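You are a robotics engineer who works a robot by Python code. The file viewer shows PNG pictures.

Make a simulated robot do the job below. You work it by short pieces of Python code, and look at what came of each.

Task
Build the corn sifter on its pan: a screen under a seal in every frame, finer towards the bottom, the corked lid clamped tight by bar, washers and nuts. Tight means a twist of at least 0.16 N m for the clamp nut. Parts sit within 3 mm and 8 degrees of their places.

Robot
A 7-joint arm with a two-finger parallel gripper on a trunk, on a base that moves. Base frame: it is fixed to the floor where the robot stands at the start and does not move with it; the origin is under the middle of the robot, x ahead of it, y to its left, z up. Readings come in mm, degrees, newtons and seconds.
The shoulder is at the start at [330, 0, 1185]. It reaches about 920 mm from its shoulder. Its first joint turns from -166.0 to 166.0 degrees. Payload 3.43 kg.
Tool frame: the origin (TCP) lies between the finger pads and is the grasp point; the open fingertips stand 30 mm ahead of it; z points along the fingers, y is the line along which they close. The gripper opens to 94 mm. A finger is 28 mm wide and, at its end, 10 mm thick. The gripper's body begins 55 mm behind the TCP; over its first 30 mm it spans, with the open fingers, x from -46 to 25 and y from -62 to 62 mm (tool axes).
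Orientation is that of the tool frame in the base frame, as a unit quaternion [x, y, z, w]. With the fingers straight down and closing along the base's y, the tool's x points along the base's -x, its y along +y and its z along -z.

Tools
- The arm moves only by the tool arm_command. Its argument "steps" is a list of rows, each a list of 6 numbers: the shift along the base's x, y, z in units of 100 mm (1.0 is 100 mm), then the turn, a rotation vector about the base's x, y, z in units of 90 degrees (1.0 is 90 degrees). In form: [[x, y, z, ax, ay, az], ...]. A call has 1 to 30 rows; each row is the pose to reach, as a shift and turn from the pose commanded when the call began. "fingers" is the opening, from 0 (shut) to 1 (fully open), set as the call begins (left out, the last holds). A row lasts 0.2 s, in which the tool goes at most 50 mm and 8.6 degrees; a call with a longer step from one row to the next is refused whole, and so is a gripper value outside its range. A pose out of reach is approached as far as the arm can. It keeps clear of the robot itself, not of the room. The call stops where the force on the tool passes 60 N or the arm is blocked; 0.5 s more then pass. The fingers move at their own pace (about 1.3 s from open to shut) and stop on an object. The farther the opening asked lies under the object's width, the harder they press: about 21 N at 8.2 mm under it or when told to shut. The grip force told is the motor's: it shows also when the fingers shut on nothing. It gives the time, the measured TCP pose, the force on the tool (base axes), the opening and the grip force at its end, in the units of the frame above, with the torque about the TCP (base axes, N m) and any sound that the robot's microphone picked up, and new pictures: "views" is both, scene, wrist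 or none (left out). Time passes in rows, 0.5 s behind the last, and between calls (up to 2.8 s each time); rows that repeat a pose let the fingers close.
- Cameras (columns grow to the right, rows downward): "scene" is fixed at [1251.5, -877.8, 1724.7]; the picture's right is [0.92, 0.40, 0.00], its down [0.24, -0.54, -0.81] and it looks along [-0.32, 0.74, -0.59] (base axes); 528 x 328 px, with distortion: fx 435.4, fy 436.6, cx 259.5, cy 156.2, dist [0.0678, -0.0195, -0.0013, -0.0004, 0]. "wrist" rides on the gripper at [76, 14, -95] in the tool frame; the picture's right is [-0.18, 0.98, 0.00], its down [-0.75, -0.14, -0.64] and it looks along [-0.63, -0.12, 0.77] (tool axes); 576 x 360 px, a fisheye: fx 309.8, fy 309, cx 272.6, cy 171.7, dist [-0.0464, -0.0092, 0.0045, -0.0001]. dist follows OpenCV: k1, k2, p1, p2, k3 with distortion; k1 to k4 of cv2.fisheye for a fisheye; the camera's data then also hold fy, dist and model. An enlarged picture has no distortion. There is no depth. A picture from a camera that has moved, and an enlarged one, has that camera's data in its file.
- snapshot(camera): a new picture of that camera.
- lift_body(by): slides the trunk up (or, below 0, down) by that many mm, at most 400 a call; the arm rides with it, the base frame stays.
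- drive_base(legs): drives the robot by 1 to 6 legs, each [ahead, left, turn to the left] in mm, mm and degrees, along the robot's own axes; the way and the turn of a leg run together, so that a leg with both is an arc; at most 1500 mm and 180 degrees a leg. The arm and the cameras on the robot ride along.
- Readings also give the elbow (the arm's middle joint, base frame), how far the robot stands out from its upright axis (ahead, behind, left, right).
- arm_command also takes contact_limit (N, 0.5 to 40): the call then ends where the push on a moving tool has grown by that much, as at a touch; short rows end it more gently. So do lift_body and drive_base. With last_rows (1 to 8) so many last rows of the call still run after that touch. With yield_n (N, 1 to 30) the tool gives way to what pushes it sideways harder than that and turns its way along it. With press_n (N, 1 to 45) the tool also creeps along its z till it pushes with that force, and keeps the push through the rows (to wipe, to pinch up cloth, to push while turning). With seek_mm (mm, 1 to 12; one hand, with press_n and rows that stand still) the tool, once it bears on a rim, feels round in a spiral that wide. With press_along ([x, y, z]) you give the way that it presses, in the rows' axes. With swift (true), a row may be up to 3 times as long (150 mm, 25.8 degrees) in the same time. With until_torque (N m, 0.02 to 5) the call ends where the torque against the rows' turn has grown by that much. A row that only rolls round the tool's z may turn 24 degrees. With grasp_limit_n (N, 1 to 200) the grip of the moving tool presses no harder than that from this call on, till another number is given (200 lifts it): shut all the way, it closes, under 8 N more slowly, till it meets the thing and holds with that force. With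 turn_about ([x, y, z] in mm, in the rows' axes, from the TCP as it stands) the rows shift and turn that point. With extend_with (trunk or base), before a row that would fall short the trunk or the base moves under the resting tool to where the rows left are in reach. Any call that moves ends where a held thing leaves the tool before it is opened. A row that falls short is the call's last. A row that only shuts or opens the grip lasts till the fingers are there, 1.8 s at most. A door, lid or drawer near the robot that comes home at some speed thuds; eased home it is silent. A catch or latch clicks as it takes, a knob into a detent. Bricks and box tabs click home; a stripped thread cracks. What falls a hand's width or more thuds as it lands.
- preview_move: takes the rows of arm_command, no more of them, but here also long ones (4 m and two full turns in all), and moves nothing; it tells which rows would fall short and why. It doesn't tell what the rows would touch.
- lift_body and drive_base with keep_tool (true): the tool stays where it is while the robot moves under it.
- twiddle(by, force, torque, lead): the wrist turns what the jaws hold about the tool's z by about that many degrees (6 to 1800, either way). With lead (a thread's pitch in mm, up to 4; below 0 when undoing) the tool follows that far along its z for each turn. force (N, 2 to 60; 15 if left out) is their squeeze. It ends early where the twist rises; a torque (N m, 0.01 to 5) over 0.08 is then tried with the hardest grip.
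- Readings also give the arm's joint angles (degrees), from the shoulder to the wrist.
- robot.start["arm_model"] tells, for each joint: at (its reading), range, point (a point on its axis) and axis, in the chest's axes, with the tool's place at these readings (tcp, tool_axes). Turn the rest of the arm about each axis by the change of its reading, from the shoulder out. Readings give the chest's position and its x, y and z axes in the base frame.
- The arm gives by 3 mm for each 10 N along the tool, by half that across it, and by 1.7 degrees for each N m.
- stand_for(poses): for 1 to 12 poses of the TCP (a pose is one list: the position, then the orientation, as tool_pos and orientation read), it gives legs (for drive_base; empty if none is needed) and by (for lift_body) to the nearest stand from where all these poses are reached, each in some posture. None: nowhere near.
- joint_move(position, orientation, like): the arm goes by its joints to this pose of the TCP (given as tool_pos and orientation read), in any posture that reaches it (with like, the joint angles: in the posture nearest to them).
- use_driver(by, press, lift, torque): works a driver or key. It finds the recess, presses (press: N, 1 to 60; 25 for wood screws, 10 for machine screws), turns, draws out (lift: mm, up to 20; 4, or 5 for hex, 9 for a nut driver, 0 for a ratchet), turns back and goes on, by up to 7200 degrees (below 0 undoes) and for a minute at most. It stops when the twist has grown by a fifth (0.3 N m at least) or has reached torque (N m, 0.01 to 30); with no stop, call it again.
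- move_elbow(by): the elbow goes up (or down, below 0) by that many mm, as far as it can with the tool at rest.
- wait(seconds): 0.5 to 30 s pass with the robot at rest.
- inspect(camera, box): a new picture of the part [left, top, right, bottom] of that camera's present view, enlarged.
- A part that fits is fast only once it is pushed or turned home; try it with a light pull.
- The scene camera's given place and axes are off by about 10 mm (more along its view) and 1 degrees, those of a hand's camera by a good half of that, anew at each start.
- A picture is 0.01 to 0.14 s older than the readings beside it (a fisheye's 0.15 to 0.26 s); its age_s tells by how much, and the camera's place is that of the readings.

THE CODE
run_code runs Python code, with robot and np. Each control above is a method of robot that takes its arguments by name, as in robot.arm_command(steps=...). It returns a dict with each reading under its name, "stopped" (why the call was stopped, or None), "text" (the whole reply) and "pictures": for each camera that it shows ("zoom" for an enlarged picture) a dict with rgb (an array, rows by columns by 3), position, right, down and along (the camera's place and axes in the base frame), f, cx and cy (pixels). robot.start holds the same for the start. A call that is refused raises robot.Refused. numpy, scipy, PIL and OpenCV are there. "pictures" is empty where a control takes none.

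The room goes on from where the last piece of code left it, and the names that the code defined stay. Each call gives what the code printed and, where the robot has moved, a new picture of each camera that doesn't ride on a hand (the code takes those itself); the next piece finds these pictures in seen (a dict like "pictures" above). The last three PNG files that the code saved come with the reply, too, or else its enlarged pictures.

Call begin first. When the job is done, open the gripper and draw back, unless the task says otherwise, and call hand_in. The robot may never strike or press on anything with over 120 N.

Request:
begin()

```text
The code runs in /workdir/runs/start0.
time: 0.0
tool_pos: [340.5, 426.2, 1156.1]
orientation: [0.0, 1.0, 0.0, 0.0]
force: [0.8, 0.8, -0.3]
ft_torque: [-0.02, 0.0, 0.03]
grip_width: 94.0
grip_force: 0.1
joint angles: [-34.2, 108.5, -79.1, 99.9, -69.8, 97.0, -42.9]
elbow: [601.5, 226.4, 1308.5]
trunk travel left (down, up): [-380.0, 230.0]
robot x, y, heading: [0.2, 0.0, 0.2]
stands out: [676.0, 450.0, 523.0, 290.0]
chest position: [330.5, 0.8, 1184.4]
chest axes: [[1.0, 0.0, -0.0001], [0.0, 1.0, -0.0001], [0.0001, 0.0001, 1.0]]
at 0 s; pictures: scene
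```

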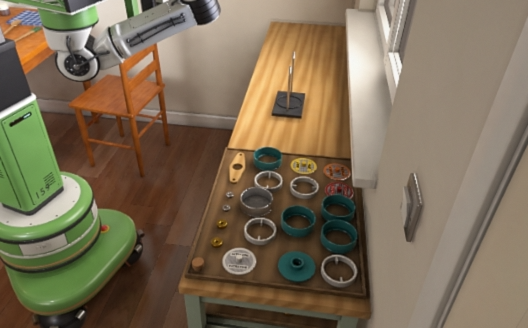

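```python
print(robot.start.keys())
print({k:v for k,v in robot.start.items() if k not in('pictures','text')})
from PIL import Image
def save(p,name):
    Image.fromarray(p['rgb']).save(name)
r=robot.inspect(camera='scene',box=[180,140,370,300]); save(r['pictures']['zoom'],'a.png')
print(r['text']); print({k:(v if k!='rgb' else v.shape) for k,v in r['pictures']['zoom'].items()})
r=robot.inspect(camera='scene',box=[240,40,340,130]); save(r['pictures']['zoom'],'b.png')
r=robot.snapshot(camera='wrist'); save(r['pictures']['wrist'],'c.png')
print({k:(v if k!='rgb' else v.shape) for k,v in r['pictures']['wrist'].items()})
```

```text
dict_keys(['stopped', 'text', 'time', 'tool_pos', 'orientation', 'force', 'ft_torque', 'grip_width', 'grip_force', 'joint angles', 'elbow', 'trunk travel left (down, up)', 'robot x, y, heading', 'stands out', 'chest position', 'chest axes', 'pictures', 'arm_model'])
{'stopped': None, 'time': 0.0, 'tool_pos': [340.5, 426.2, 1156.1], 'orientation': [0.0, 1.0, 0.0, 0.0], 'force': [0.8, 0.8, -0.3], 'ft_torque': [-0.02, 0.0, 0.03], 'grip_width': 94.0, 'grip_force': 0.1, 'joint angles': [-34.2, 108.5, -79.1, 99.9, -69.8, 97.0, -42.9], 'elbow': [601.5, 226.4, 1308.5], 'trunk travel left (down, up)': [-380.0, 230.0], 'robot x, y, heading': [0.2, 0.0, 0.2], 'stands out': [676.0, 450.0, 523.0, 290.0], 'chest position': [330.5, 0.8, 1184.4], 'chest axes': [[1.0, 0.0, -0.0001], [0.0, 1.0, -0.0001], [0.0001, 0.0001, 1.0]], 'arm_model': {'at': [-34.16, 108.47, -79.14, 99.9, -69.78, 96.96, -42.92], 'range': [[-164.0, 164.0], [-66.0, 124.0], [-147.0, 147.0], [2.0, 147.0], [-164.0, 164.0], [-115.0, 115.0], [-172.0, 172.0]], 'point': [[-0.2, -0.2, 100.3], [-0.2, -0.2, 0.3], [87.2, 59.1, 35.6], [268.4, 226.6, 124.6], [217.1, 322.5, 150.3], [10.4, 426.4, 177.5], [10.4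, 426.4, 107.5]], 'axis': [[0.0001, 0.0001, -1.0], [0.5615, -0.8275, 0.0], [0.7848, 0.5325, 0.317], [-0.1518, -0.3308, 0.9314], [-0.7269, 0.6759, 0.1215], [-0.681, -0.7323, 0.0], [-0.0003, 0.0003, -1.0]], 'slides': [False, False, False, False, False, False, False], 'tcp': [10.4, 426.5, -27.5], 'tool_axes': [[-1.0, 0.0001, 0.0003], [0.0001, 1.0, 0.0003], [-0.0003, 0.0003, -1.0]]}}
2.07 times; it has an f, cx and cy of its own
{'position': array([1251.5, -877.8, 1724.7]), 'right': array([0.918 , 0.3966, 0.    ]), 'down': array([ 0.2352, -0.5445, -0.8051]), 'along': array([-0.3193,  0.7391, -0.5931]), 'f': 900.5, 'cx': 232.1, 'cy': 33.4, 'age_s': 0.02, 'rgb': (328, 528, 3)}
{'position': array([ 263.9,  441.4, 1252. ]), 'right': array([ 1.849e-01,  9.828e-01, -9.000e-04]), 'down': array([ 0.754 , -0.1413,  0.6415]), 'along': array([ 0.6304, -0.1192, -0.7671]), 'f': 309.8, 'cx': 272.6, 'cy': 171.7, 'fy': 309.0, 'dist': array([-0.0464, -0.0092,  0.0045, -0.0001]), 'model': 'fisheye', 'age_s': 0.212, 'rgb': (360, 576, 3)}
at 0 s; pictures: a.png, b.png, c.png
```

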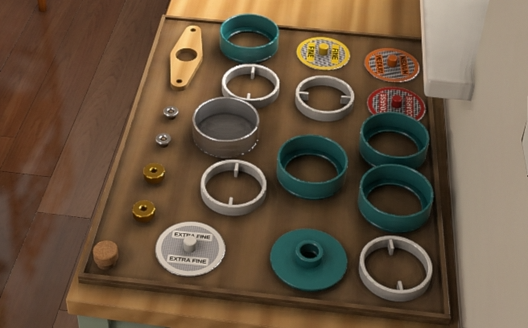

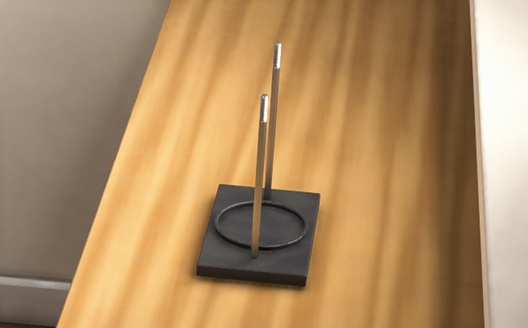

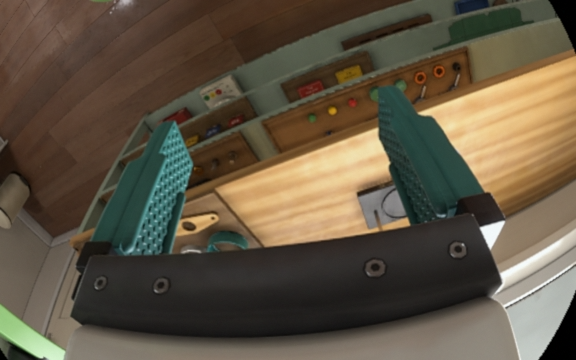

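```python
import cv2
def zoom(cam,box,name,scale=2):
    r=robot.inspect(camera=cam,box=box); p=r['pictures']['zoom']
    im=Image.fromarray(p['rgb']); 
    im=im.resize((im.width*scale,im.height*scale),Image.BICUBIC); im.save(name); return p
z1=zoom('scene',[200,140,300,210],'a.png')
z2=zoom('scene',[275,150,375,220],'b.png')
z3=zoom('scene',[185,205,285,285],'c.png')
```

```text
at 0 s; pictures: a.png, b.png, c.png
```

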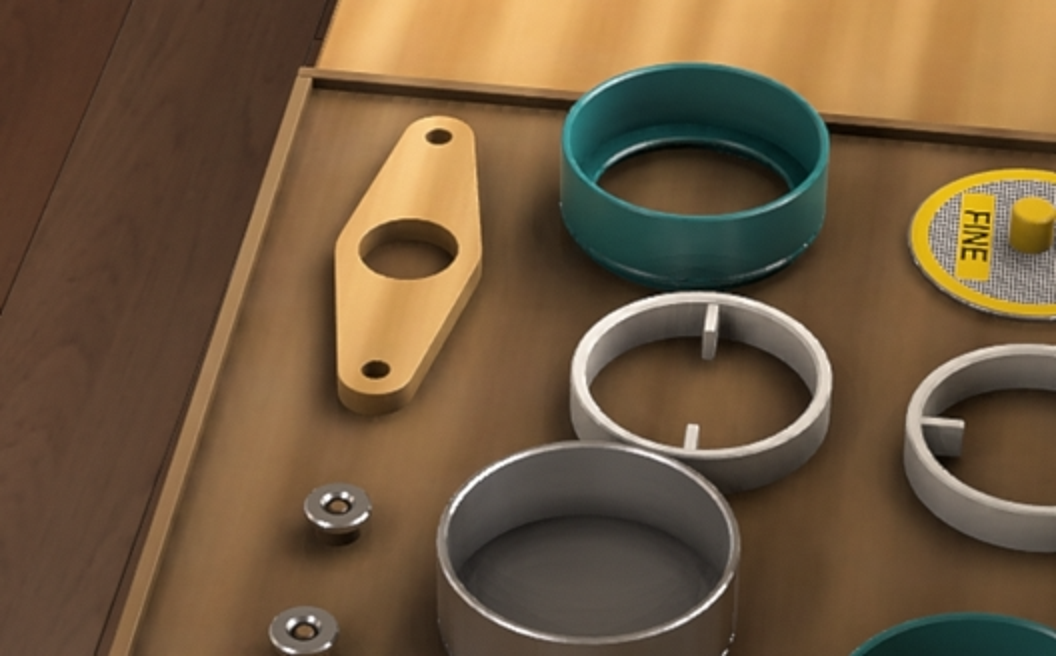

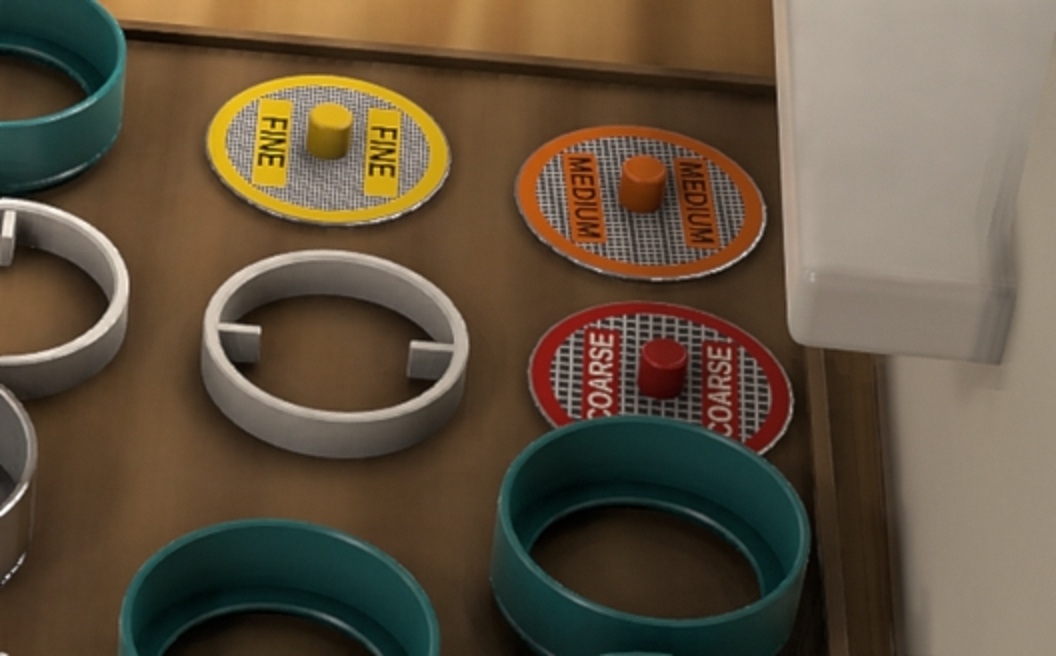

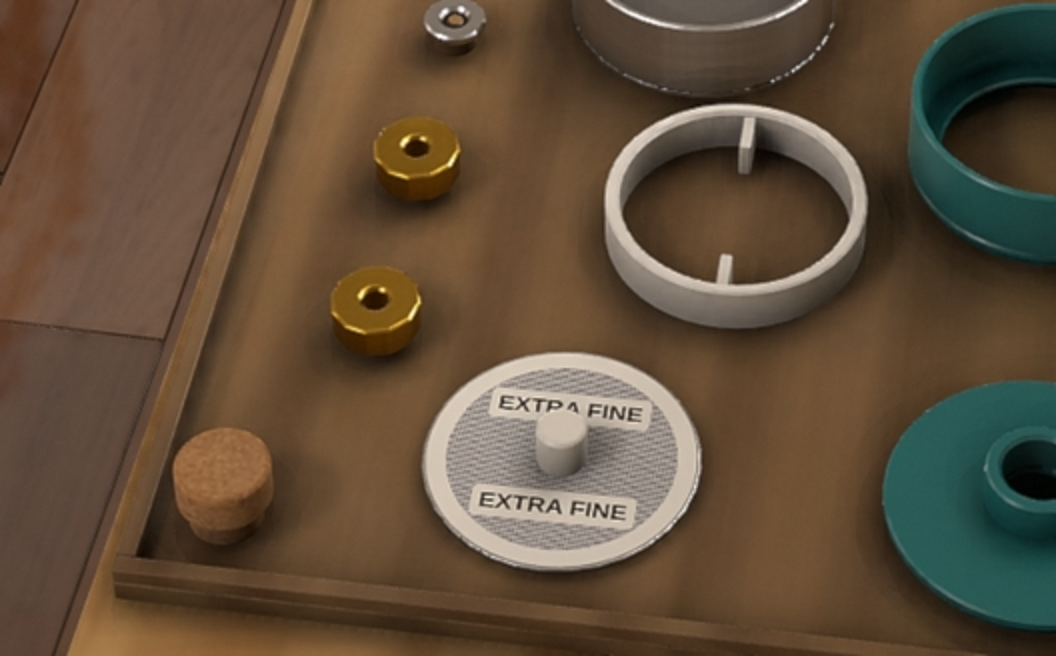

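```python
from scipy.spatial.transform import Rotation as Rot
def ray(p,u,v):
    f=p['f']; fy=p.get('fy',f)
    K=np.array([[f,0,p['cx']],[0,fy,p['cy']],[0,0,1.]])
    pt=np.array([[[u,v]]],float)
    if 'dist' in p and p.get('model')=='fisheye':
        x,y=cv2.fisheye.undistortPoints(pt,K,np.array(p['dist'],float).reshape(4,1))[0,0]
    elif 'dist' in p:
        x,y=cv2.undistortPoints(pt,K,np.array(p['dist'],float))[0,0]
    else:
        x,y=(u-p['cx'])/f,(v-p['cy'])/fy
    d=x*np.array(p['right'])+y*np.array(p['down'])+np.array(p['along'])
    return np.array(p['position'],float),d/np.linalg.norm(d)
def onz(p,u,v,z):
    o,d=ray(p,u,v); return o+d*(z-o[2])/d[2]
def proj(p,P):
    P=np.atleast_2d(np.array(P,float))-np.array(p['position'])
    c=np.stack([P@np.array(p['right']),P@np.array(p['down']),P@np.array(p['along'])],1)
    f=p['f']; fy=p.get('fy',f)
    K=np.array([[f,0,p['cx']],[0,fy,p['cy']],[0,0,1.]])
    if 'dist' in p and p.get('model')=='fisheye':
        return cv2.fisheye.projectPoints(c.reshape(-1,1,3),np.zeros(3),np.zeros(3),K,np.array(p['dist'],float).reshape(4,1))[0].reshape(-1,2)
    d=np.array(p['dist'],float) if 'dist' in p else np.zeros(5)
    return cv2.projectPoints(c,np.zeros(3),np.zeros(3),K,d)[0].reshape(-1,2)
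def tri(rays):
    A=np.zeros((3,3));b=np.zeros(3)
    for o,d in rays:
        M=np.eye(3)-np.outer(d,d);A+=M;b+=M@o
    P=np.linalg.solve(A,b)
    return P,[float(np.linalg.norm((np.eye(3)-np.outer(d,d))@(P-o))) for o,d in rays]
S=robot.start['pictures']['scene']; W=r['pictures']['wrist'] if 'wrist' in r['pictures'] else None
W=robot.snapshot(camera='wrist')['pictures']['wrist']
print({k:(v if k!='rgb' else v.shape) for k,v in S.items()})
print(tri([ray(S,229,149),ray(W,215,191)]))
print(tri([ray(S,272,114),ray(W,358,192)]))
print(tri([ray(S,237,167),ray(W,188,226)]))
```

```text
{'position': array([1251.5, -877.8, 1724.7]), 'right': array([0.918 , 0.3966, 0.    ]), 'down': array([ 0.2352, -0.5445, -0.8051]), 'along': array([-0.3193,  0.7391, -0.5931]), 'f': 435.4, 'cx': 259.5, 'cy': 156.2, 'fy': 436.6, 'dist': array([ 0.0678, -0.0195, -0.0013, -0.0004,  0.    ]), 'model': 'radial', 'age_s': 0.02, 'rgb': (328, 528, 3)}
(array([646.36801723, 252.33509903, 817.23070015]), [2.6731096913105468, 2.6731096913105463])
(array([698.74570017, 530.21017302, 822.10423228]), [0.9924515267387306, 0.9924515267390082])
(array([725.98178519, 160.87129676, 827.10831766]), [6.001662108414048, 6.001662108413848])
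at 0 s; pictures: none, as the robot has not moved
```

```python
zt=812
for n,(u,v,h) in dict(trayTL=(227,149,10),trayBL=(183,276,10),trayBR=(366,297,10),trayTR=(351,158,10),bar=(237,167,8),f1=(267,155,30),fine=(303,166,5),med=(336,172,5),coarse=(339,190,5),s1=(268,179,15),s2=(304,186,15),pan=(256,196,35),f2=(298,216,30),f3=(339,205,30),f4=(339,233,30),s3=(260,229,15),xf=(239,261,5),lid=(296,266,10),s4=(339,268,15),cork=(198,262,25),n1=(217,242,12),n2=(222,223,12),w1=(227,207,10),w2=(230,194,10),stand=(289,104,15)).items():
    print(n,onz(S,u,v,zt+h).round())
print('sill',[onz(S,353,178,z).round() for z in (900,950,1000,1050)])
Image.fromarray(S['rgb']).resize((1584,984),Image.BICUBIC).save('a.png')
```

```text
trayTL [642. 241. 822.]
trayBL [ 790. -299.  822.]
trayBR [1229. -176.  822.]
trayTR [1061.  363.  822.]
bar [719. 163. 820.]
f1 [797. 239. 842.]
fine [921. 261. 817.]
med [1033.  273.  817.]
coarse [1066.  188.  817.]
s1 [843. 138. 827.]
s2 [961. 151. 827.]
pan [850.  26. 847.]
f2 [993.   0. 842.]
f3 [1089.   92.  842.]
f4 [1118.  -17.  842.]
s3 [907. -77. 827.]
xf [ 898. -196.  817.]
lid [1043. -156.  822.]
s4 [1147. -122.  827.]
cork [ 810. -256.  837.]
n1 [ 817. -166.  824.]
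n2 [796. -96. 824.]
w1 [778. -28. 822.]
w2 [760.  28. 822.]
stand [736. 623. 827.]
sill [array([1107.,  160.,  900.]), array([1116.,   97.,  950.]), array([1124.,   34., 1000.]), array([1133.,  -29., 1050.])]
at 0 s; pictures: a.png
```

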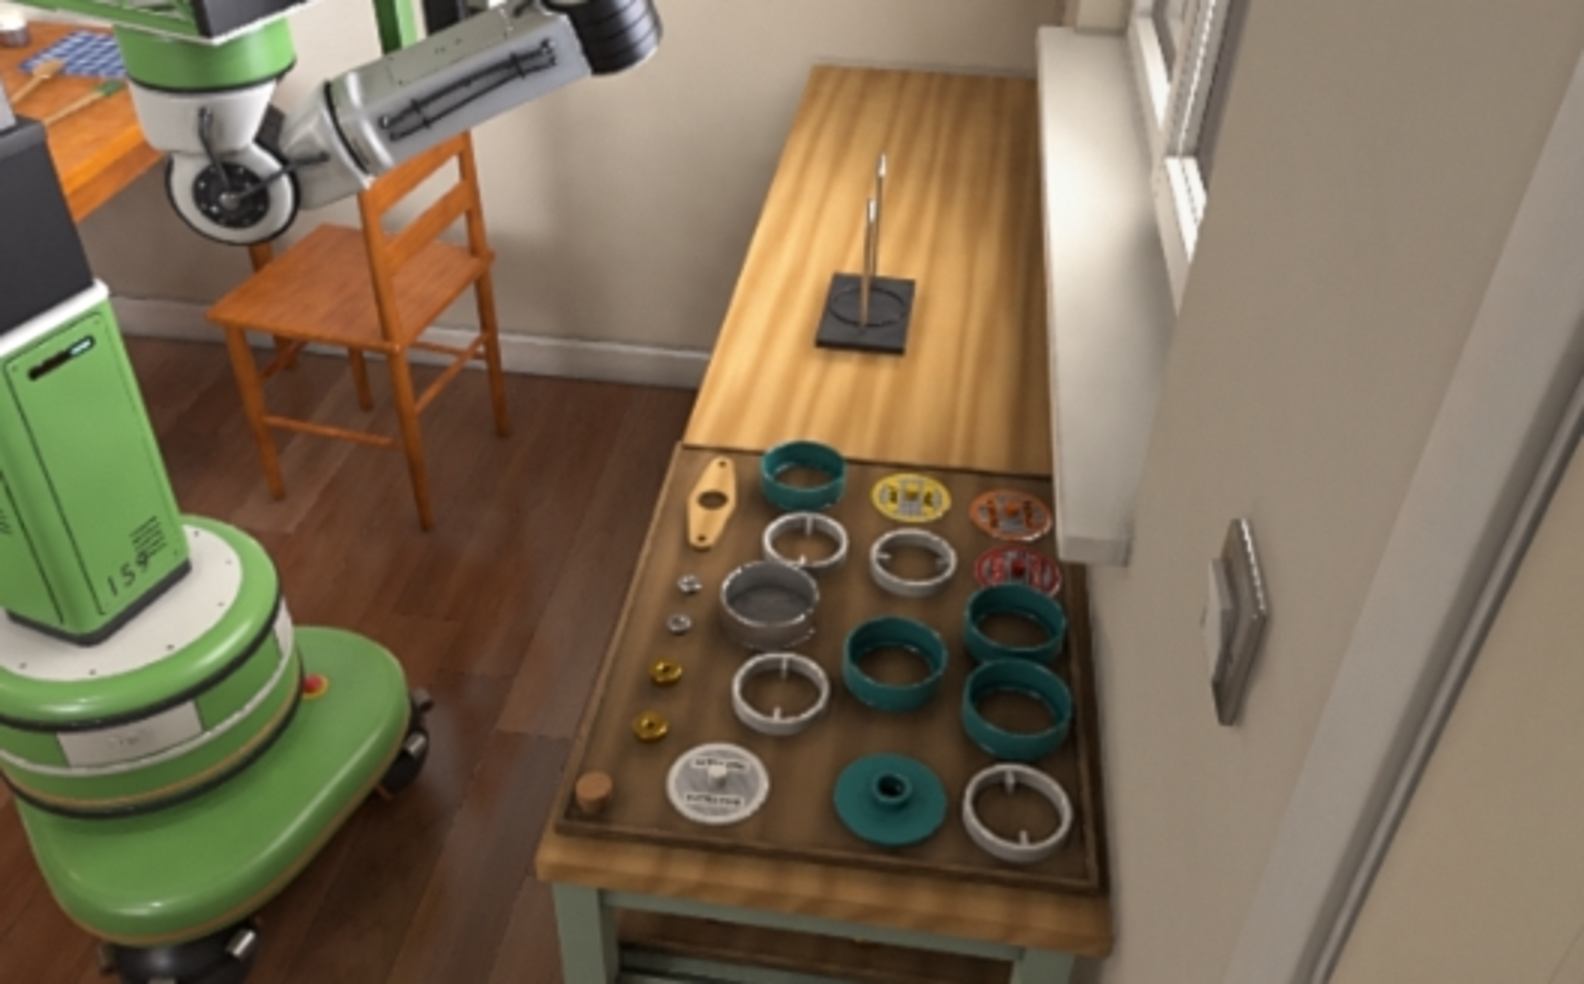

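```python
for n,(u,v) in dict(chairleg=(142,175),chairleg2=(168,144),chairleg3=(92,165),wheel=(134,260),tableleg=(195,327)).items(): print(n,onz(S,u,v,0).round())
def Rdown(yaw):  # yaw deg about base z from default down orientation
    return Rot.from_euler('z',yaw,degrees=True)*Rot.from_quat([0,1,0,0])
q=list(Rdown(15.5).as_quat())
poses=[[1147,-122,830]+q,[1033,273,830]+q,[736,623,850]+q,[736,623,1120]+q,[719,163,830]+q,[810,-256,830]+q,[778,-28,830]+q,[1118,-17,950]+q]
print(robot.stand_for(poses=poses)['text'])
import inspect
print([m for m in dir(robot) if not m.startswith('_')])
```

```text
chairleg [-275.  796.   -0.]
chairleg2 [-314. 1150.    0.]
chairleg3 [-629.  756.    0.]
wheel [ 93. 218.   0.]
tableleg [560.  18.   0.]
legs: [[375.0, 75.0, 0.0]]
by: 100.0
['Refused', 'start']
at 0 s; pictures: scene
```

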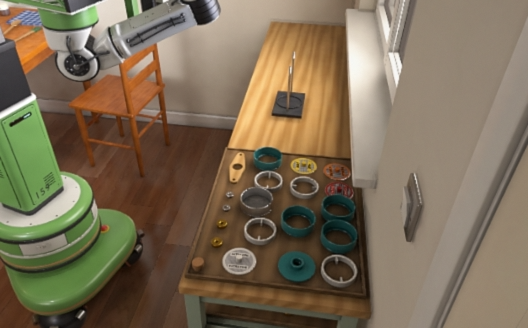

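```python
r=robot.lift_body(by=100); print(r['text'])
r=robot.drive_base(legs=[[270,110,0]]); print(r['text'])
```

```text
time: 1.8
tool_pos: [340.9, 426.7, 1255.3]
orientation: [0.0, 1.0, 0.0, 0.0]
force: [-0.1, -0.4, -0.1]
ft_torque: [0.03, -0.02, -0.02]
grip_width: 94.0
grip_force: 0.0
joint angles: [-34.2, 108.5, -79.1, 99.8, -69.7, 97.0, -43.0]
elbow: [596.6, 230.6, 1406.4]
trunk travel left (down, up): [-480.0, 130.0]
robot x, y, heading: [0.2, 0.0, 0.2]
stands out: [676.0, 450.0, 524.0, 290.0]
chest position: [330.8, -0.8, 1283.2]
chest axes: [[1.0, 0.0, -0.0001], [0.0, 1.0, -0.0001], [0.0001, 0.0001, 1.0]]
time: 4.4
tool_pos: [610.5, 536.2, 1256.0]
orientation: [-0.001, 1.0, 0.0, -0.001]
force: [-0.4, -0.4, 0.1]
ft_torque: [0.01, 0.02, -0.03]
grip_width: 94.0
grip_force: 0.0
joint angles: [-34.2, 108.5, -79.0, 99.8, -69.7, 97.0, -42.9]
elbow: [866.2, 336.3, 1408.7]
trunk travel left (down, up): [-479.0, 131.0]
robot x, y, heading: [268.9, 111.8, 0.4]
stands out: [676.0, 449.0, 524.0, 324.0]
chest position: [600.4, 110.9, 1282.9]
chest axes: [[1.0, 0.0016, -0.0006], [-0.0016, 1.0, -0.0003], [0.0006, 0.0003, 1.0]]
at 4 s; pictures: scene
```

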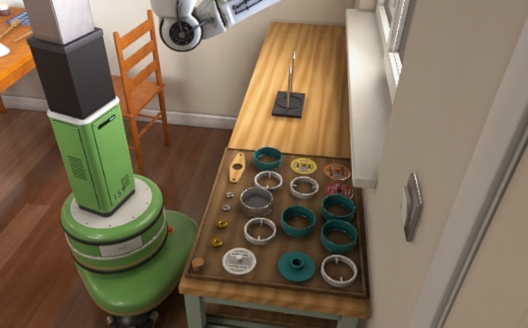

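```python
ST={'r':r}
def upd(r):
    if 'tool_pos' in r: ST['r']=r
    return r
def P(): return np.array(ST['r']['tool_pos'],float)
def Q(): return Rot.from_quat(ST['r']['orientation'])
def brief(r=None,tag=''):
    r=r or ST['r']
    R=Rot.from_quat(r['orientation']); e=(R*Rot.from_quat([0,1,0,0]).inv()).as_euler('zxy',degrees=True)
    extra=[l for l in r['text'].split('\n') if not any(l.startswith(k) for k in ('time','tool_pos','orientation','force:','ft_torque','grip_','joint angles','elbow','trunk travel','robot x','stands out','chest'))]
    print(tag,'t',r['time'],'p',r['tool_pos'],'yaw,rx,ry',e.round(1),'F',r['force'],'T',r['ft_torque'],'w',r['grip_width'],'g',r['grip_force'],'| stop:',r['stopped'],extra if extra else '')
def mkrows(dp,rv,v=40,w=8,ease=True):
    dp=np.array(dp,float); rv=np.array(rv,float)
    n=max(1,int(np.ceil(max(np.linalg.norm(dp)/v,np.linalg.norm(rv)/w)-1e-9)))
    if ease and n>=2:
        n+=1; inc=np.ones(n); inc[0]=inc[-1]=0.5; s=np.cumsum(inc)/inc.sum()
    else: s=np.arange(1,n+1)/n
    return [list(np.r_[dp*k/100,rv*k/90]) for k in s]
def rel(dp=(0,0,0),rv=(0,0,0),v=40,w=8,hold=0,ease=True,**kw):
    rows=mkrows(dp,rv,v,w,ease); rows+= [rows[-1]]*hold
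    if len(rows)>30:
        k=int(np.ceil(len(rows)/26))
        for i in range(k):
            r=rel(np.array(dp)/k,np.array(rv)/k,v,w,hold if i==k-1 else 0,ease,**kw)
            if r['stopped']: break
        return r
    return upd(robot.arm_command(steps=[[float(x) for x in a] for a in rows],**kw))
def goto(p=None,R=None,v=40,w=8,fix=0,**kw):
    for i in range(1+fix):
        dp=np.zeros(3) if p is None else np.array(p,float)-P()
        rv=np.zeros(3) if R is None else (R*Q().inv()).as_rotvec(degrees=True)
        if i>0 and np.linalg.norm(dp)<0.25 and np.linalg.norm(rv)<0.2: break
        r=rel(dp,rv,v,w,**kw)
        if r['stopped']: print('STOPPED',r['stopped']); break
    return ST['r']
def pv(p,R):
    dp=np.array(p,float)-P(); rv=(R*Q().inv()).as_rotvec(degrees=True)
    return robot.preview_move(steps=[[float(x) for x in np.r_[dp/100,rv/90]]])['text']
def snap(name=None,scale=2):
    p=robot.snapshot(camera='wrist')['pictures']['wrist']; p['tcp']=P(); p['R']=Q()
    if name: Image.fromarray(p['rgb']).resize((576*scale,360*scale),Image.BICUBIC).save(name)
    return p
YT=15.5
Nn=np.array([np.cos(np.radians(YT)),np.sin(np.radians(YT)),0]); Tt=np.array([-Nn[1],Nn[0],0]); Zz=np.array([0,0,1.])
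def nt(n,t,z): return Nn*n+Tt*t+Zz*z
def tont(p): return np.array([p@Nn,p@Tt,p[2]])
for n,p in dict(s4=[1147,-122,830],med=[1033,273,830],stand=[736,623,850],top=[736,623,1130],bar=[719,163,830],cork=[810,-256,830],w=[760,28,830]).items(): print(n,pv(p,Rdown(YT)))
```

```text
s4 would fall short: row 1 (row 1: the arm would meet the robot's body; short by 723.0 mm and 12.0 degrees; another posture of the arm reaches the last pose; with extend_with the robot looks for a place from which the rows are in reach)
med every row is in reach
stand every row is in reach
top every row is in reach
bar every row is in reach
cork would fall short: row 1 (row 1: the arm would meet the robot's body; short by 730.0 mm and 12.0 degrees; another posture of the arm reaches the last pose; with extend_with the robot looks for a place from which the rows are in reach)
w would fall short: row 1 (row 1: the arm would meet the robot's body; short by 474.0 mm and 11.0 degrees; another posture of the arm reaches the last pose; with extend_with the robot looks for a place from which the rows are in reach)
at 4 s; pictures: scene
```

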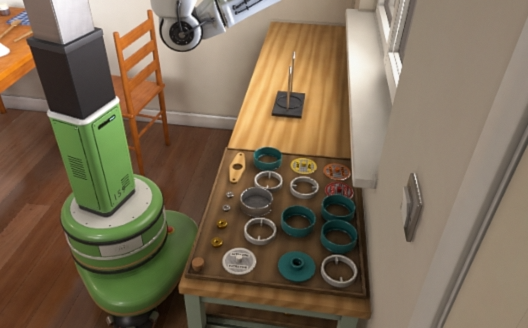

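```python
print(tont(np.array([736,623,827.])))
print(pv(nt(780,406,1170),Rdown(YT)))
goto(nt(780,406,1170),Rdown(YT)); brief(); print(ST['r']['joint angles'])
V=[snap('a.png')]
```

```text
[875.72152186 403.65432756 827.        ]
would fall short: row 1 (row 1: the arm would meet the robot's body; short by 48.0 mm and 6.0 degrees; another posture of the arm reaches the last pose; with extend_with the robot looks for a place from which the rows are in reach)
 t 5.4 p [627.6, 569.0, 1214.2] yaw,rx,ry [ 7.9 -0.1 -0. ] F [0.0, -0.8, 0.6] T [0.0, -0.01, -0.01] w 94.0 g 0.1 | stop: None ["out of reach, approached as far as the arm can: row 3 (row 3: the arm would meet the robot's body; short by 37.0 mm and 5.0 degrees)", "joints allow a turn about the tool's z of: [10.0, 0.0]"]
[-35.0, 107.7, -86.6, 96.0, -71.9, 91.6, -56.1]
at 5 s; pictures: scene, a.png
```

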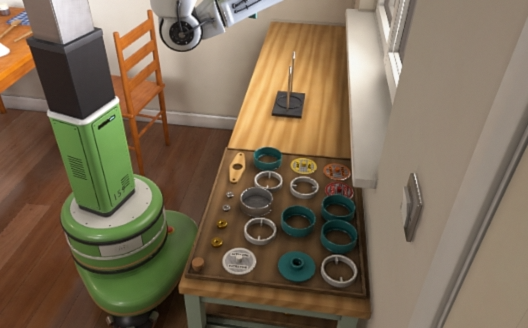

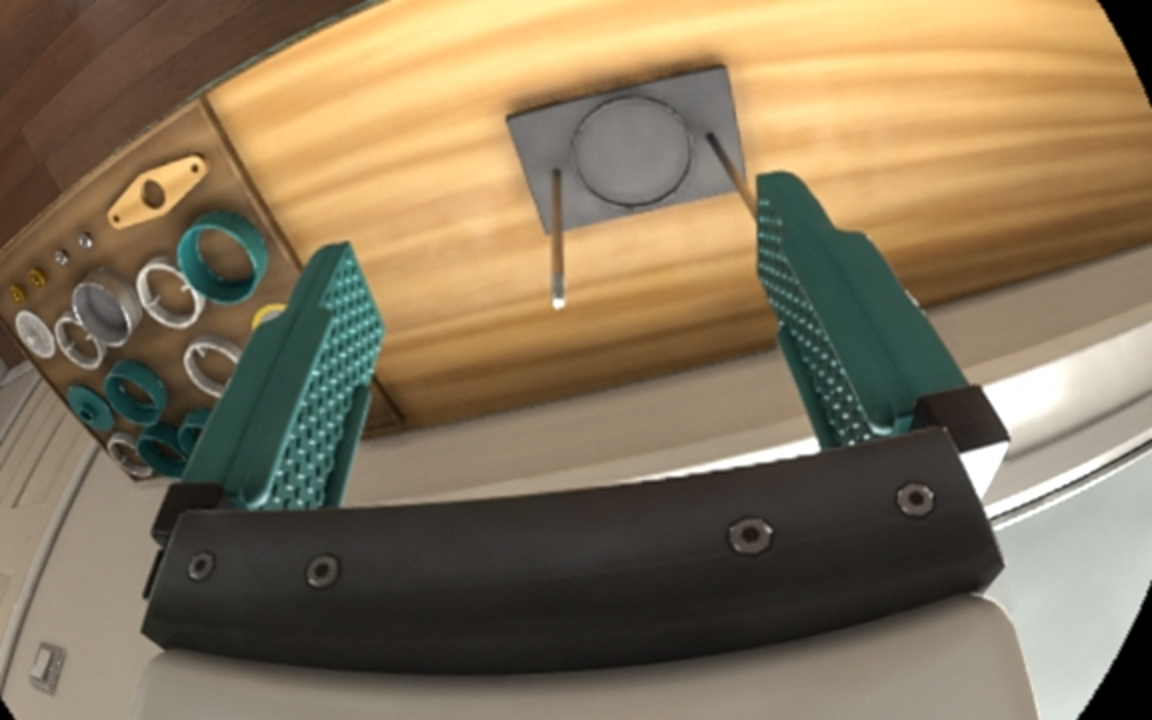

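```python
print(ST['r']['text'])
def pvr(dp,rv): return robot.preview_move(steps=[[float(x) for x in np.r_[np.array(dp)/100,np.array(rv)/90]]])['text']
for dp,rv in [((0,0,0),(0,0,20)),((0,0,0),(0,0,-20)),((0,0,0),(0,0,-60)),((0,0,-50),(0,0,0)),((0,0,50),(0,0,0)),((50,0,0),(0,0,0)),((0,50,0),(0,0,0)),((0,-50,0),(0,0,0)),((0,0,-200),(0,0,0)),((200,-200,0),(0,0,0))]:
    print(dp,rv,pvr(dp,rv))
```

```text
time: 5.4
tool_pos: [627.6, 569.0, 1214.2]
orientation: [-0.069, 0.998, -0.001, 0.0]
force: [0.0, -0.8, 0.6]
ft_torque: [0.0, -0.01, -0.01]
grip_width: 94.0
grip_force: 0.1
joint angles: [-35.0, 107.7, -86.6, 96.0, -71.9, 91.6, -56.1]
elbow: [870.1, 344.7, 1398.9]
out of reach, approached as far as the arm can: row 3 (row 3: the arm would meet the robot's body; short by 37.0 mm and 5.0 degrees)
joints allow a turn about the tool's z of: [10.0, 0.0]
trunk travel left (down, up): [-479.0, 131.0]
robot x, y, heading: [268.6, 111.7, 0.4]
stands out: [677.0, 450.0, 548.0, 324.0]
chest position: [599.0, 110.5, 1283.8]
chest axes: [[1.0, 0.0016, -0.0001], [-0.0016, 1.0, -0.0001], [0.0001, 0.0001, 1.0]]
(0, 0, 0) (0, 0, 20) every row is in reach
(0, 0, 0) (0, 0, -20) every row is in reach
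(0, 0, 0) (0, 0, -60) every row is in reach
(0, 0, -50) (0, 0, 0) every row is in reach
(0, 0, 50) (0, 0, 0) would fall short: row 1 (row 1: the arm would meet the robot's body; short by 34.0 mm and 0.0 degrees; another posture of the arm reaches the last pose; with extend_with the robot looks for a place from which the rows are in reach)
(50, 0, 0) (0, 0, 0) every row is in reach
(0, 50, 0) (0, 0, 0) would fall short: row 1 (row 1: the arm would meet the robot's body; short by 50.0 mm and 0.0 degrees; another posture of the arm reaches the last pose; with extend_with the robot looks for a place from which the rows are in reach)
(0, -50, 0) (0, 0, 0) every row is in reach
(0, 0, -200) (0, 0, 0) would fall short: row 1 (row 1: the arm would meet the robot's body; short by 144.0 mm and 0.0 degrees; another posture of the arm reaches the last pose; with extend_with the robot looks for a place from which the rows are in reach)
(200, -200, 0) (0, 0, 0) would fall short: row 1 (row 1: the arm would meet the robot's body; short by 85.0 mm and 0.0 degrees; another posture of the arm reaches the last pose; with extend_with the robot looks for a place from which the rows are in reach)
at 5 s; pictures: scene
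```

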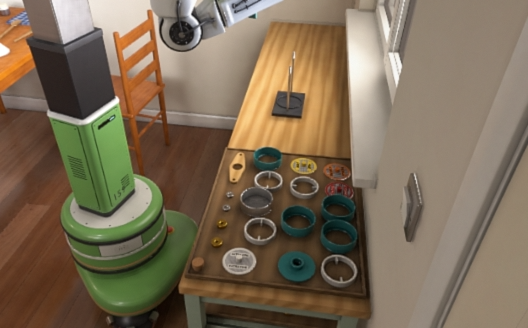

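```python
r=upd(robot.move_elbow(by=-100)); brief(); print(r['joint angles'],r['elbow'])
print(pv(nt(780,406,1170),Rdown(YT)))
def pvpath(pts):
    rows=[]
    for p,R in pts:
        rows.append([float(x) for x in np.r_[(np.array(p)-P())/100,(R*Q().inv()).as_rotvec(degrees=True)/90]])
    return robot.preview_move(steps=rows)['text']
R0=Rdown(YT)
print(pvpath([(nt(876,406,1170),R0),(nt(876,406,850),R0),(nt(876,406,1130),R0),(nt(900,100,1130),R0),(nt(900,-200,1000),R0),(nt(1073,-420,830),R0),(nt(900,-200,950),R0),(nt(715,-460,830),R0),(nt(740,-180,830),R0),(nt(736,-33,830),R0)]))
```

```text
t 5.9 p [627.7, 569.0, 1214.4] yaw,rx,ry [ 7.8 -0.1 -0. ] F [-0.3, -1.3, 0.3] T [-0.03, -0.01, 0.04] w 94.0 g 0.0 | stop: None ['out of reach, approached as far as the arm can: row 1']
[-34.9, 107.7, -86.5, 96.1, -72.0, 91.5, -56.0] [870.1, 344.7, 1398.9]
would fall short: row 1 (row 1: the arm would meet the robot's body; short by 37.0 mm and 5.0 degrees; another posture of the arm reaches the last pose; with extend_with the robot looks for a place from which the rows are in reach)
would fall short: row 6, 7, 8, 9 (row 6: joint 7 at its end (1 is at the shoulder); short by 120.0 mm and 0.0 degrees; another posture of the arm reaches the last pose; with extend_with the robot looks for a place from which the rows are in reach)
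at 6 s; pictures: scene
```

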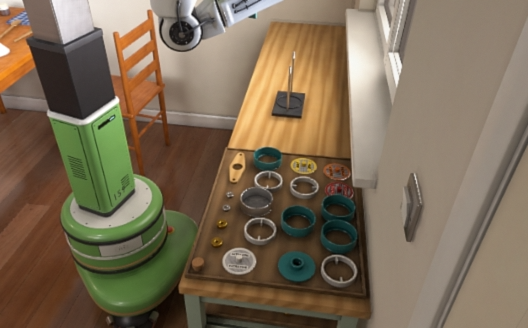

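```python
AM=robot.start['arm_model']
def fk(q,chest=None):
    chest=np.array(ST['r']['chest position']) if chest is None else chest
    CA=np.array(ST['r']['chest axes']).T
    Rm=np.eye(3); t=np.zeros(3); pts=[]
    for i in range(7):
        a=np.array(AM['axis'][i]);a/=np.linalg.norm(a); p=np.array(AM['point'][i])
        pts.append(Rm@p+t)
        Ri=Rot.from_rotvec(a*np.radians(q[i]-AM['at'][i])).as_matrix()
        t=Rm@(p-Ri@p)+t; Rm=Rm@Ri
    tcp=Rm@np.array(AM['tcp'])+t; Rt=Rm@np.array(AM['tool_axes']).T
    return chest+CA@tcp,Rot.from_matrix(CA@Rt),[chest+CA@x for x in pts]
a,b,c=fk(ST['r']['joint angles']); print(a,b.as_quat(),np.round(c))
rA=tri([ray(S,290,66.5),ray(V[0],558/2,303/2)]); print('near rod top',rA,tont(rA[0]))
print(tri([ray(S,287.5,109.5),ray(V[0],557/2,172/2)]))
goto(nt(876,380,1190),R0); brief(); print(ST['r']['joint angles'],ST['r']['elbow'])
r=upd(robot.move_elbow(by=-80)); brief(); print(r['joint angles'],r['elbow'])
V.append(snap('a.png'))
```

```text
[ 625.52074626  568.67308924 1214.11452215] [-6.85815362e-02  9.97645455e-01 -3.39609353e-04  6.41193838e-05] [[ 599.  110. 1384.]
 [ 599.  110. 1284.]
 [ 686.  171. 1318.]
 [ 866.  343. 1399.]
 [ 823.  445. 1413.]
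 [ 625.  569. 1419.]
 [ 625.  569. 1349.]]
near rod top (array([ 755.43171441,  566.5082526 , 1022.67321593]), [3.201332727803831, 3.2013327278041834]) [ 879.34975078  344.0242596  1022.67321593]
(array([754.85584574, 567.55741896, 837.10676459]), [5.0061155536221404, 5.006115553622537])
 t 7.3 p [741.7, 599.0, 1189.1] yaw,rx,ry [15.9 -0.   0.2] F [0.7, 0.0, 0.4] T [-0.01, 0.03, -0.01] w 94.0 g 0.1 | stop: None ["joints allow a turn about the tool's z of: [160.0, -90.0]"]
[-27.5, 103.3, -88.2, 86.1, -76.6, 92.6, -81.8] [900.1, 314.0, 1369.8]
 t 8.5 p [741.6, 599.0, 1189.2] yaw,rx,ry [15.7  0.1  0.1] F [0.5, 0.3, -0.4] T [-0.02, 0.02, 0.02] w 94.0 g 0.1 | stop: None 
[-30.0, 91.2, -72.7, 85.5, -90.0, 107.3, -80.0] [904.2, 326.8, 1298.4]
at 9 s; pictures: scene, a.png
```

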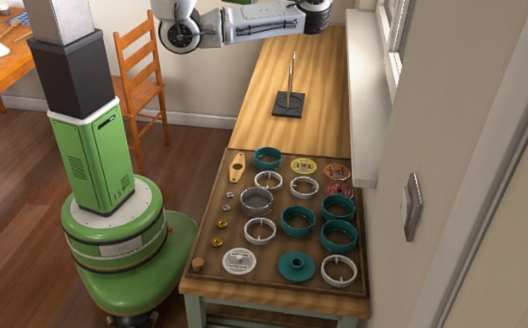

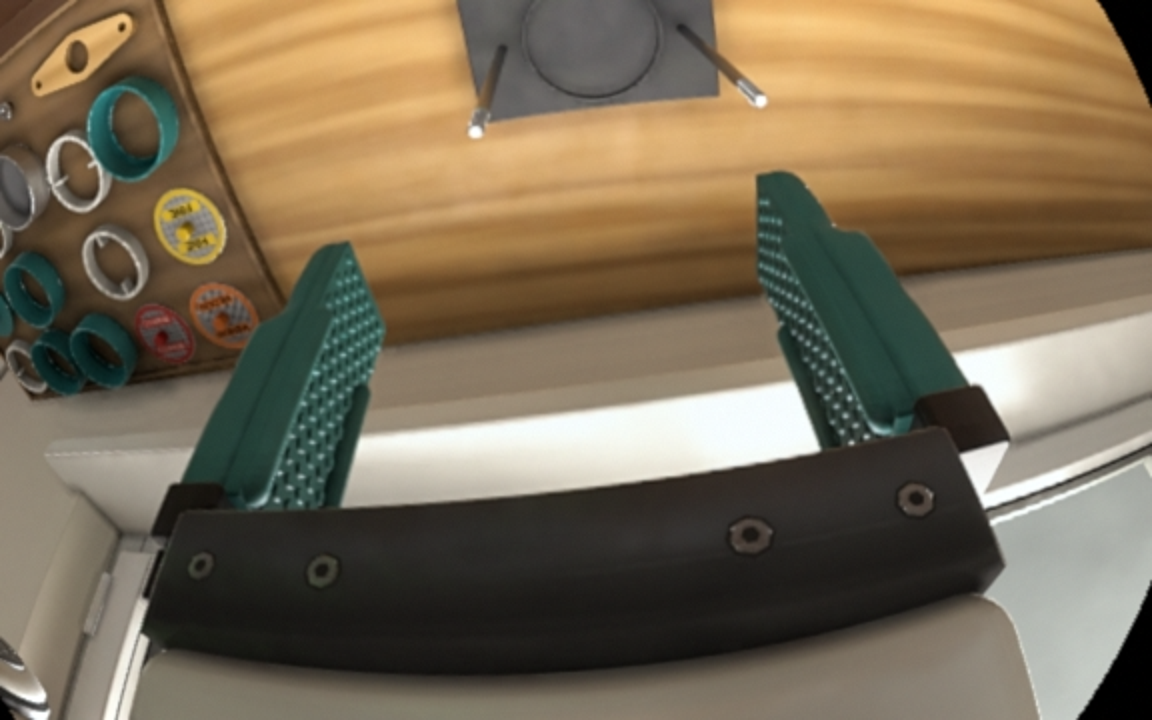

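```python
a=tri([ray(S,1062/3,540/3),ray(V[1],47/2,454/2)]); print('sill corner',a,tont(a[0]))
for u,v in [(47,454),(370,435),(600,405),(800,381)]: print(tont(onz(V[1],u/2,v/2,a[0][2])))
for u,v in [(1062,540),(1040,32)]: print(tont(onz(S,u/3,v/3,a[0][2])))
a=tri([ray(V[1],476/2,132/2),ray(V[0],558/2,303/2)]); print('rod',a,tont(a[0]))
z=zoom('wrist',[215,0,395,112],'a.png')
z=zoom('scene',[265,45,315,80],'b.png')
```

```text
sill corner (array([1129.39573965,   63.677292  ,  975.92055127]), [6.578879921317607, 6.578879921317708]) [1105.33714456 -240.45650566  975.92055127]
[1113.96656281 -244.79331087  975.92055127]
[1120.3955859   196.19201457  975.92055127]
[1116.94870768  374.9603085   975.92055127]
[1122.686194    525.24827374  975.92055127]
[1099.09908407 -245.45540351  975.92055127]
[1107.22105965 1147.24332271  975.92055127]
rod (array([ 768.49782149,  568.33936656, 1009.35364358]), [0.4366373228210445, 0.43663732282149925]) [ 892.42999339  342.29701154 1009.35364358]
at 9 s; pictures: a.png, b.png
```

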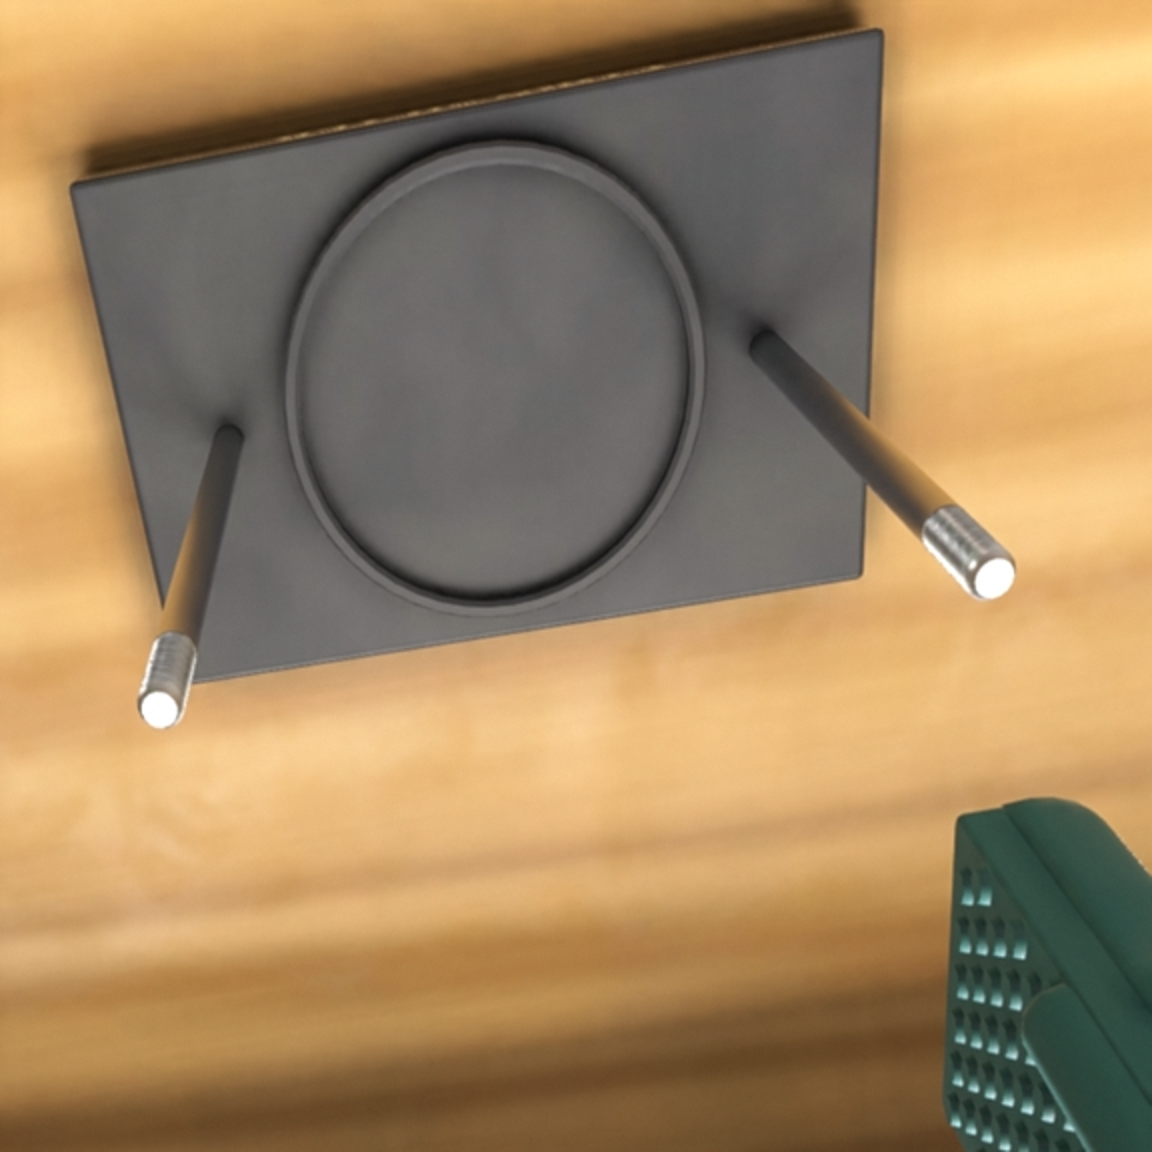

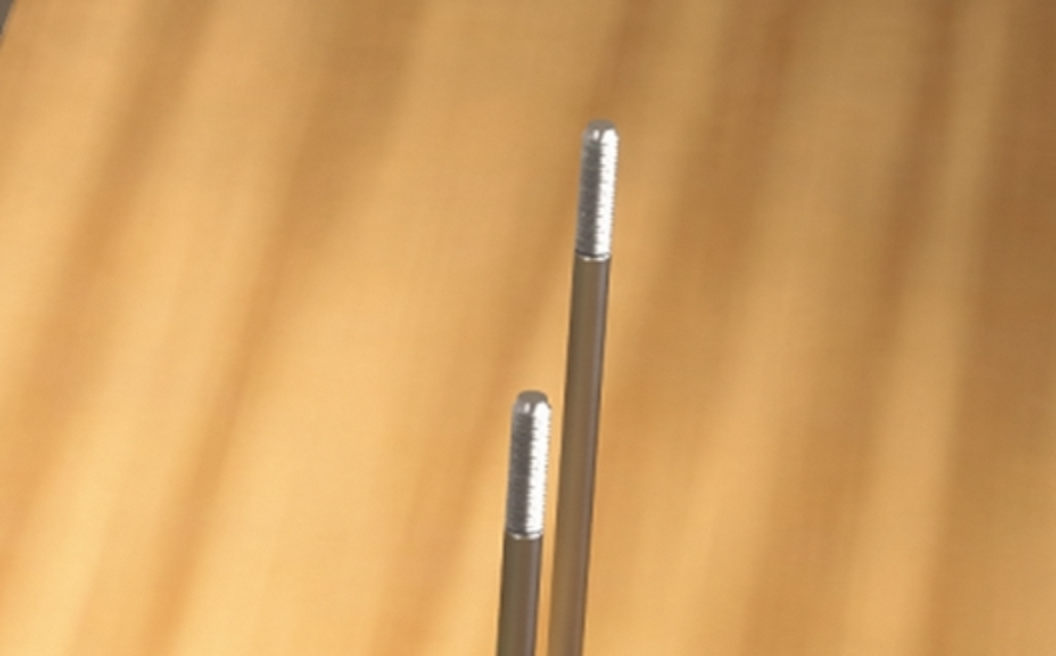

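```python
def insp(P3,half=48,base=None):
    base=base or snap()
    u,v=proj(base,P3)[0]
    box=[int(round(x)) for x in (max(0,u-half),max(0,v-half),min(576,u+half),min(360,v+half))]
    if box[2]-box[0]<10 or box[3]-box[1]<10: return None
    p=robot.inspect(camera='wrist',box=box)['pictures']['zoom']; p['tcp']=P(); p['R']=Q(); p['base']=base
    return p
def montage(ps,name,cols=3,size=400,labels=None):
    rows=(len(ps)+cols-1)//cols
    M=np.zeros((rows*size,cols*size,3),np.uint8)
    for i,p in enumerate(ps):
        if p is None: continue
        im=p['rgb'] if isinstance(p,dict) else p
        s=size/max(im.shape[:2]); im=cv2.resize(im,None,fx=s,fy=s,interpolation=cv2.INTER_AREA if s<1 else cv2.INTER_CUBIC)[:size,:size]
        im=im.copy(); cv2.putText(im,str(labels[i] if labels else i),(5,20),cv2.FONT_HERSHEY_SIMPLEX,0.7,(255,0,255),2)
        M[(i//cols)*size:(i//cols)*size+im.shape[0],(i%cols)*size:(i%cols)*size+im.shape[1]]=im
    Image.fromarray(M).save(name)
z['tcp']=P()
zz=insp(nt(892,402,1010),half=90)
rodA=nt(892.4,342.3,1009.4); rodB=onz(V[1],760/2,101/2,1009.4); print(tont(rodB))
C0=(rodA+rodB)/2
CAL=[]
def calview(yaw,back,zc,side=0,tilt=0):
    R=Rdown(yaw)*Rot.from_euler('y',tilt,degrees=True)
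    f=Rot.from_euler('z',yaw,degrees=True).apply([1,0,0]); l=np.cross(Zz,f)
    cam=np.array([C0[0],C0[1],zc])-f*back+l*side
    tcp=cam-R.apply([76,14,-95])
    assert tcp[2]>1075
    t=pv(tcp,R)
    if 'every row' not in t: print(yaw,t); return
    goto(tcp,R); b=snap()
    CAL.append(dict(base=b,A=insp(rodA,30,b),B=insp(rodB,30,b),S=insp([C0[0],C0[1],825],90,b)))
    print(yaw,ST['r']['joint angles'])
for a in [(15,100,1200),(60,110,1200),(-30,110,1190),(-75,130,1210),(-120,110,1200),(-165,100,1200)]: calview(*a)
montage([c[k] for c in CAL for k in 'AB'],'a.png',4,300); montage([c['S'] for c in CAL],'b.png',3,480)
```

```text
[ 895.82674728  479.08078923 1009.4       ]
15 [-30.9, 88.8, -83.8, 84.8, -91.6, 96.2, -79.1]
60 [-27.1, 89.1, -84.9, 88.7, -91.3, 94.8, -124.4]
-30 [-35.1, 89.6, -85.6, 80.4, -91.2, 94.4, -34.4]
STOPPED stopped in row 3: the arm was blocked (arm near the robot's body); the commanded pose is now the measured one
-75 [-35.6, 89.9, -85.5, 79.1, -91.0, 94.1, -29.2]
STOPPED stopped in row 8: the arm was blocked (arm near the robot's body); the commanded pose is now the measured one
-120 [-36.2, 91.0, -84.4, 74.2, -90.5, 95.4, 7.4]
-165 [-33.4, 92.2, -84.7, 72.4, -89.6, 95.4, 91.1]
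at 21 s; pictures: scene, a.png, b.png
```

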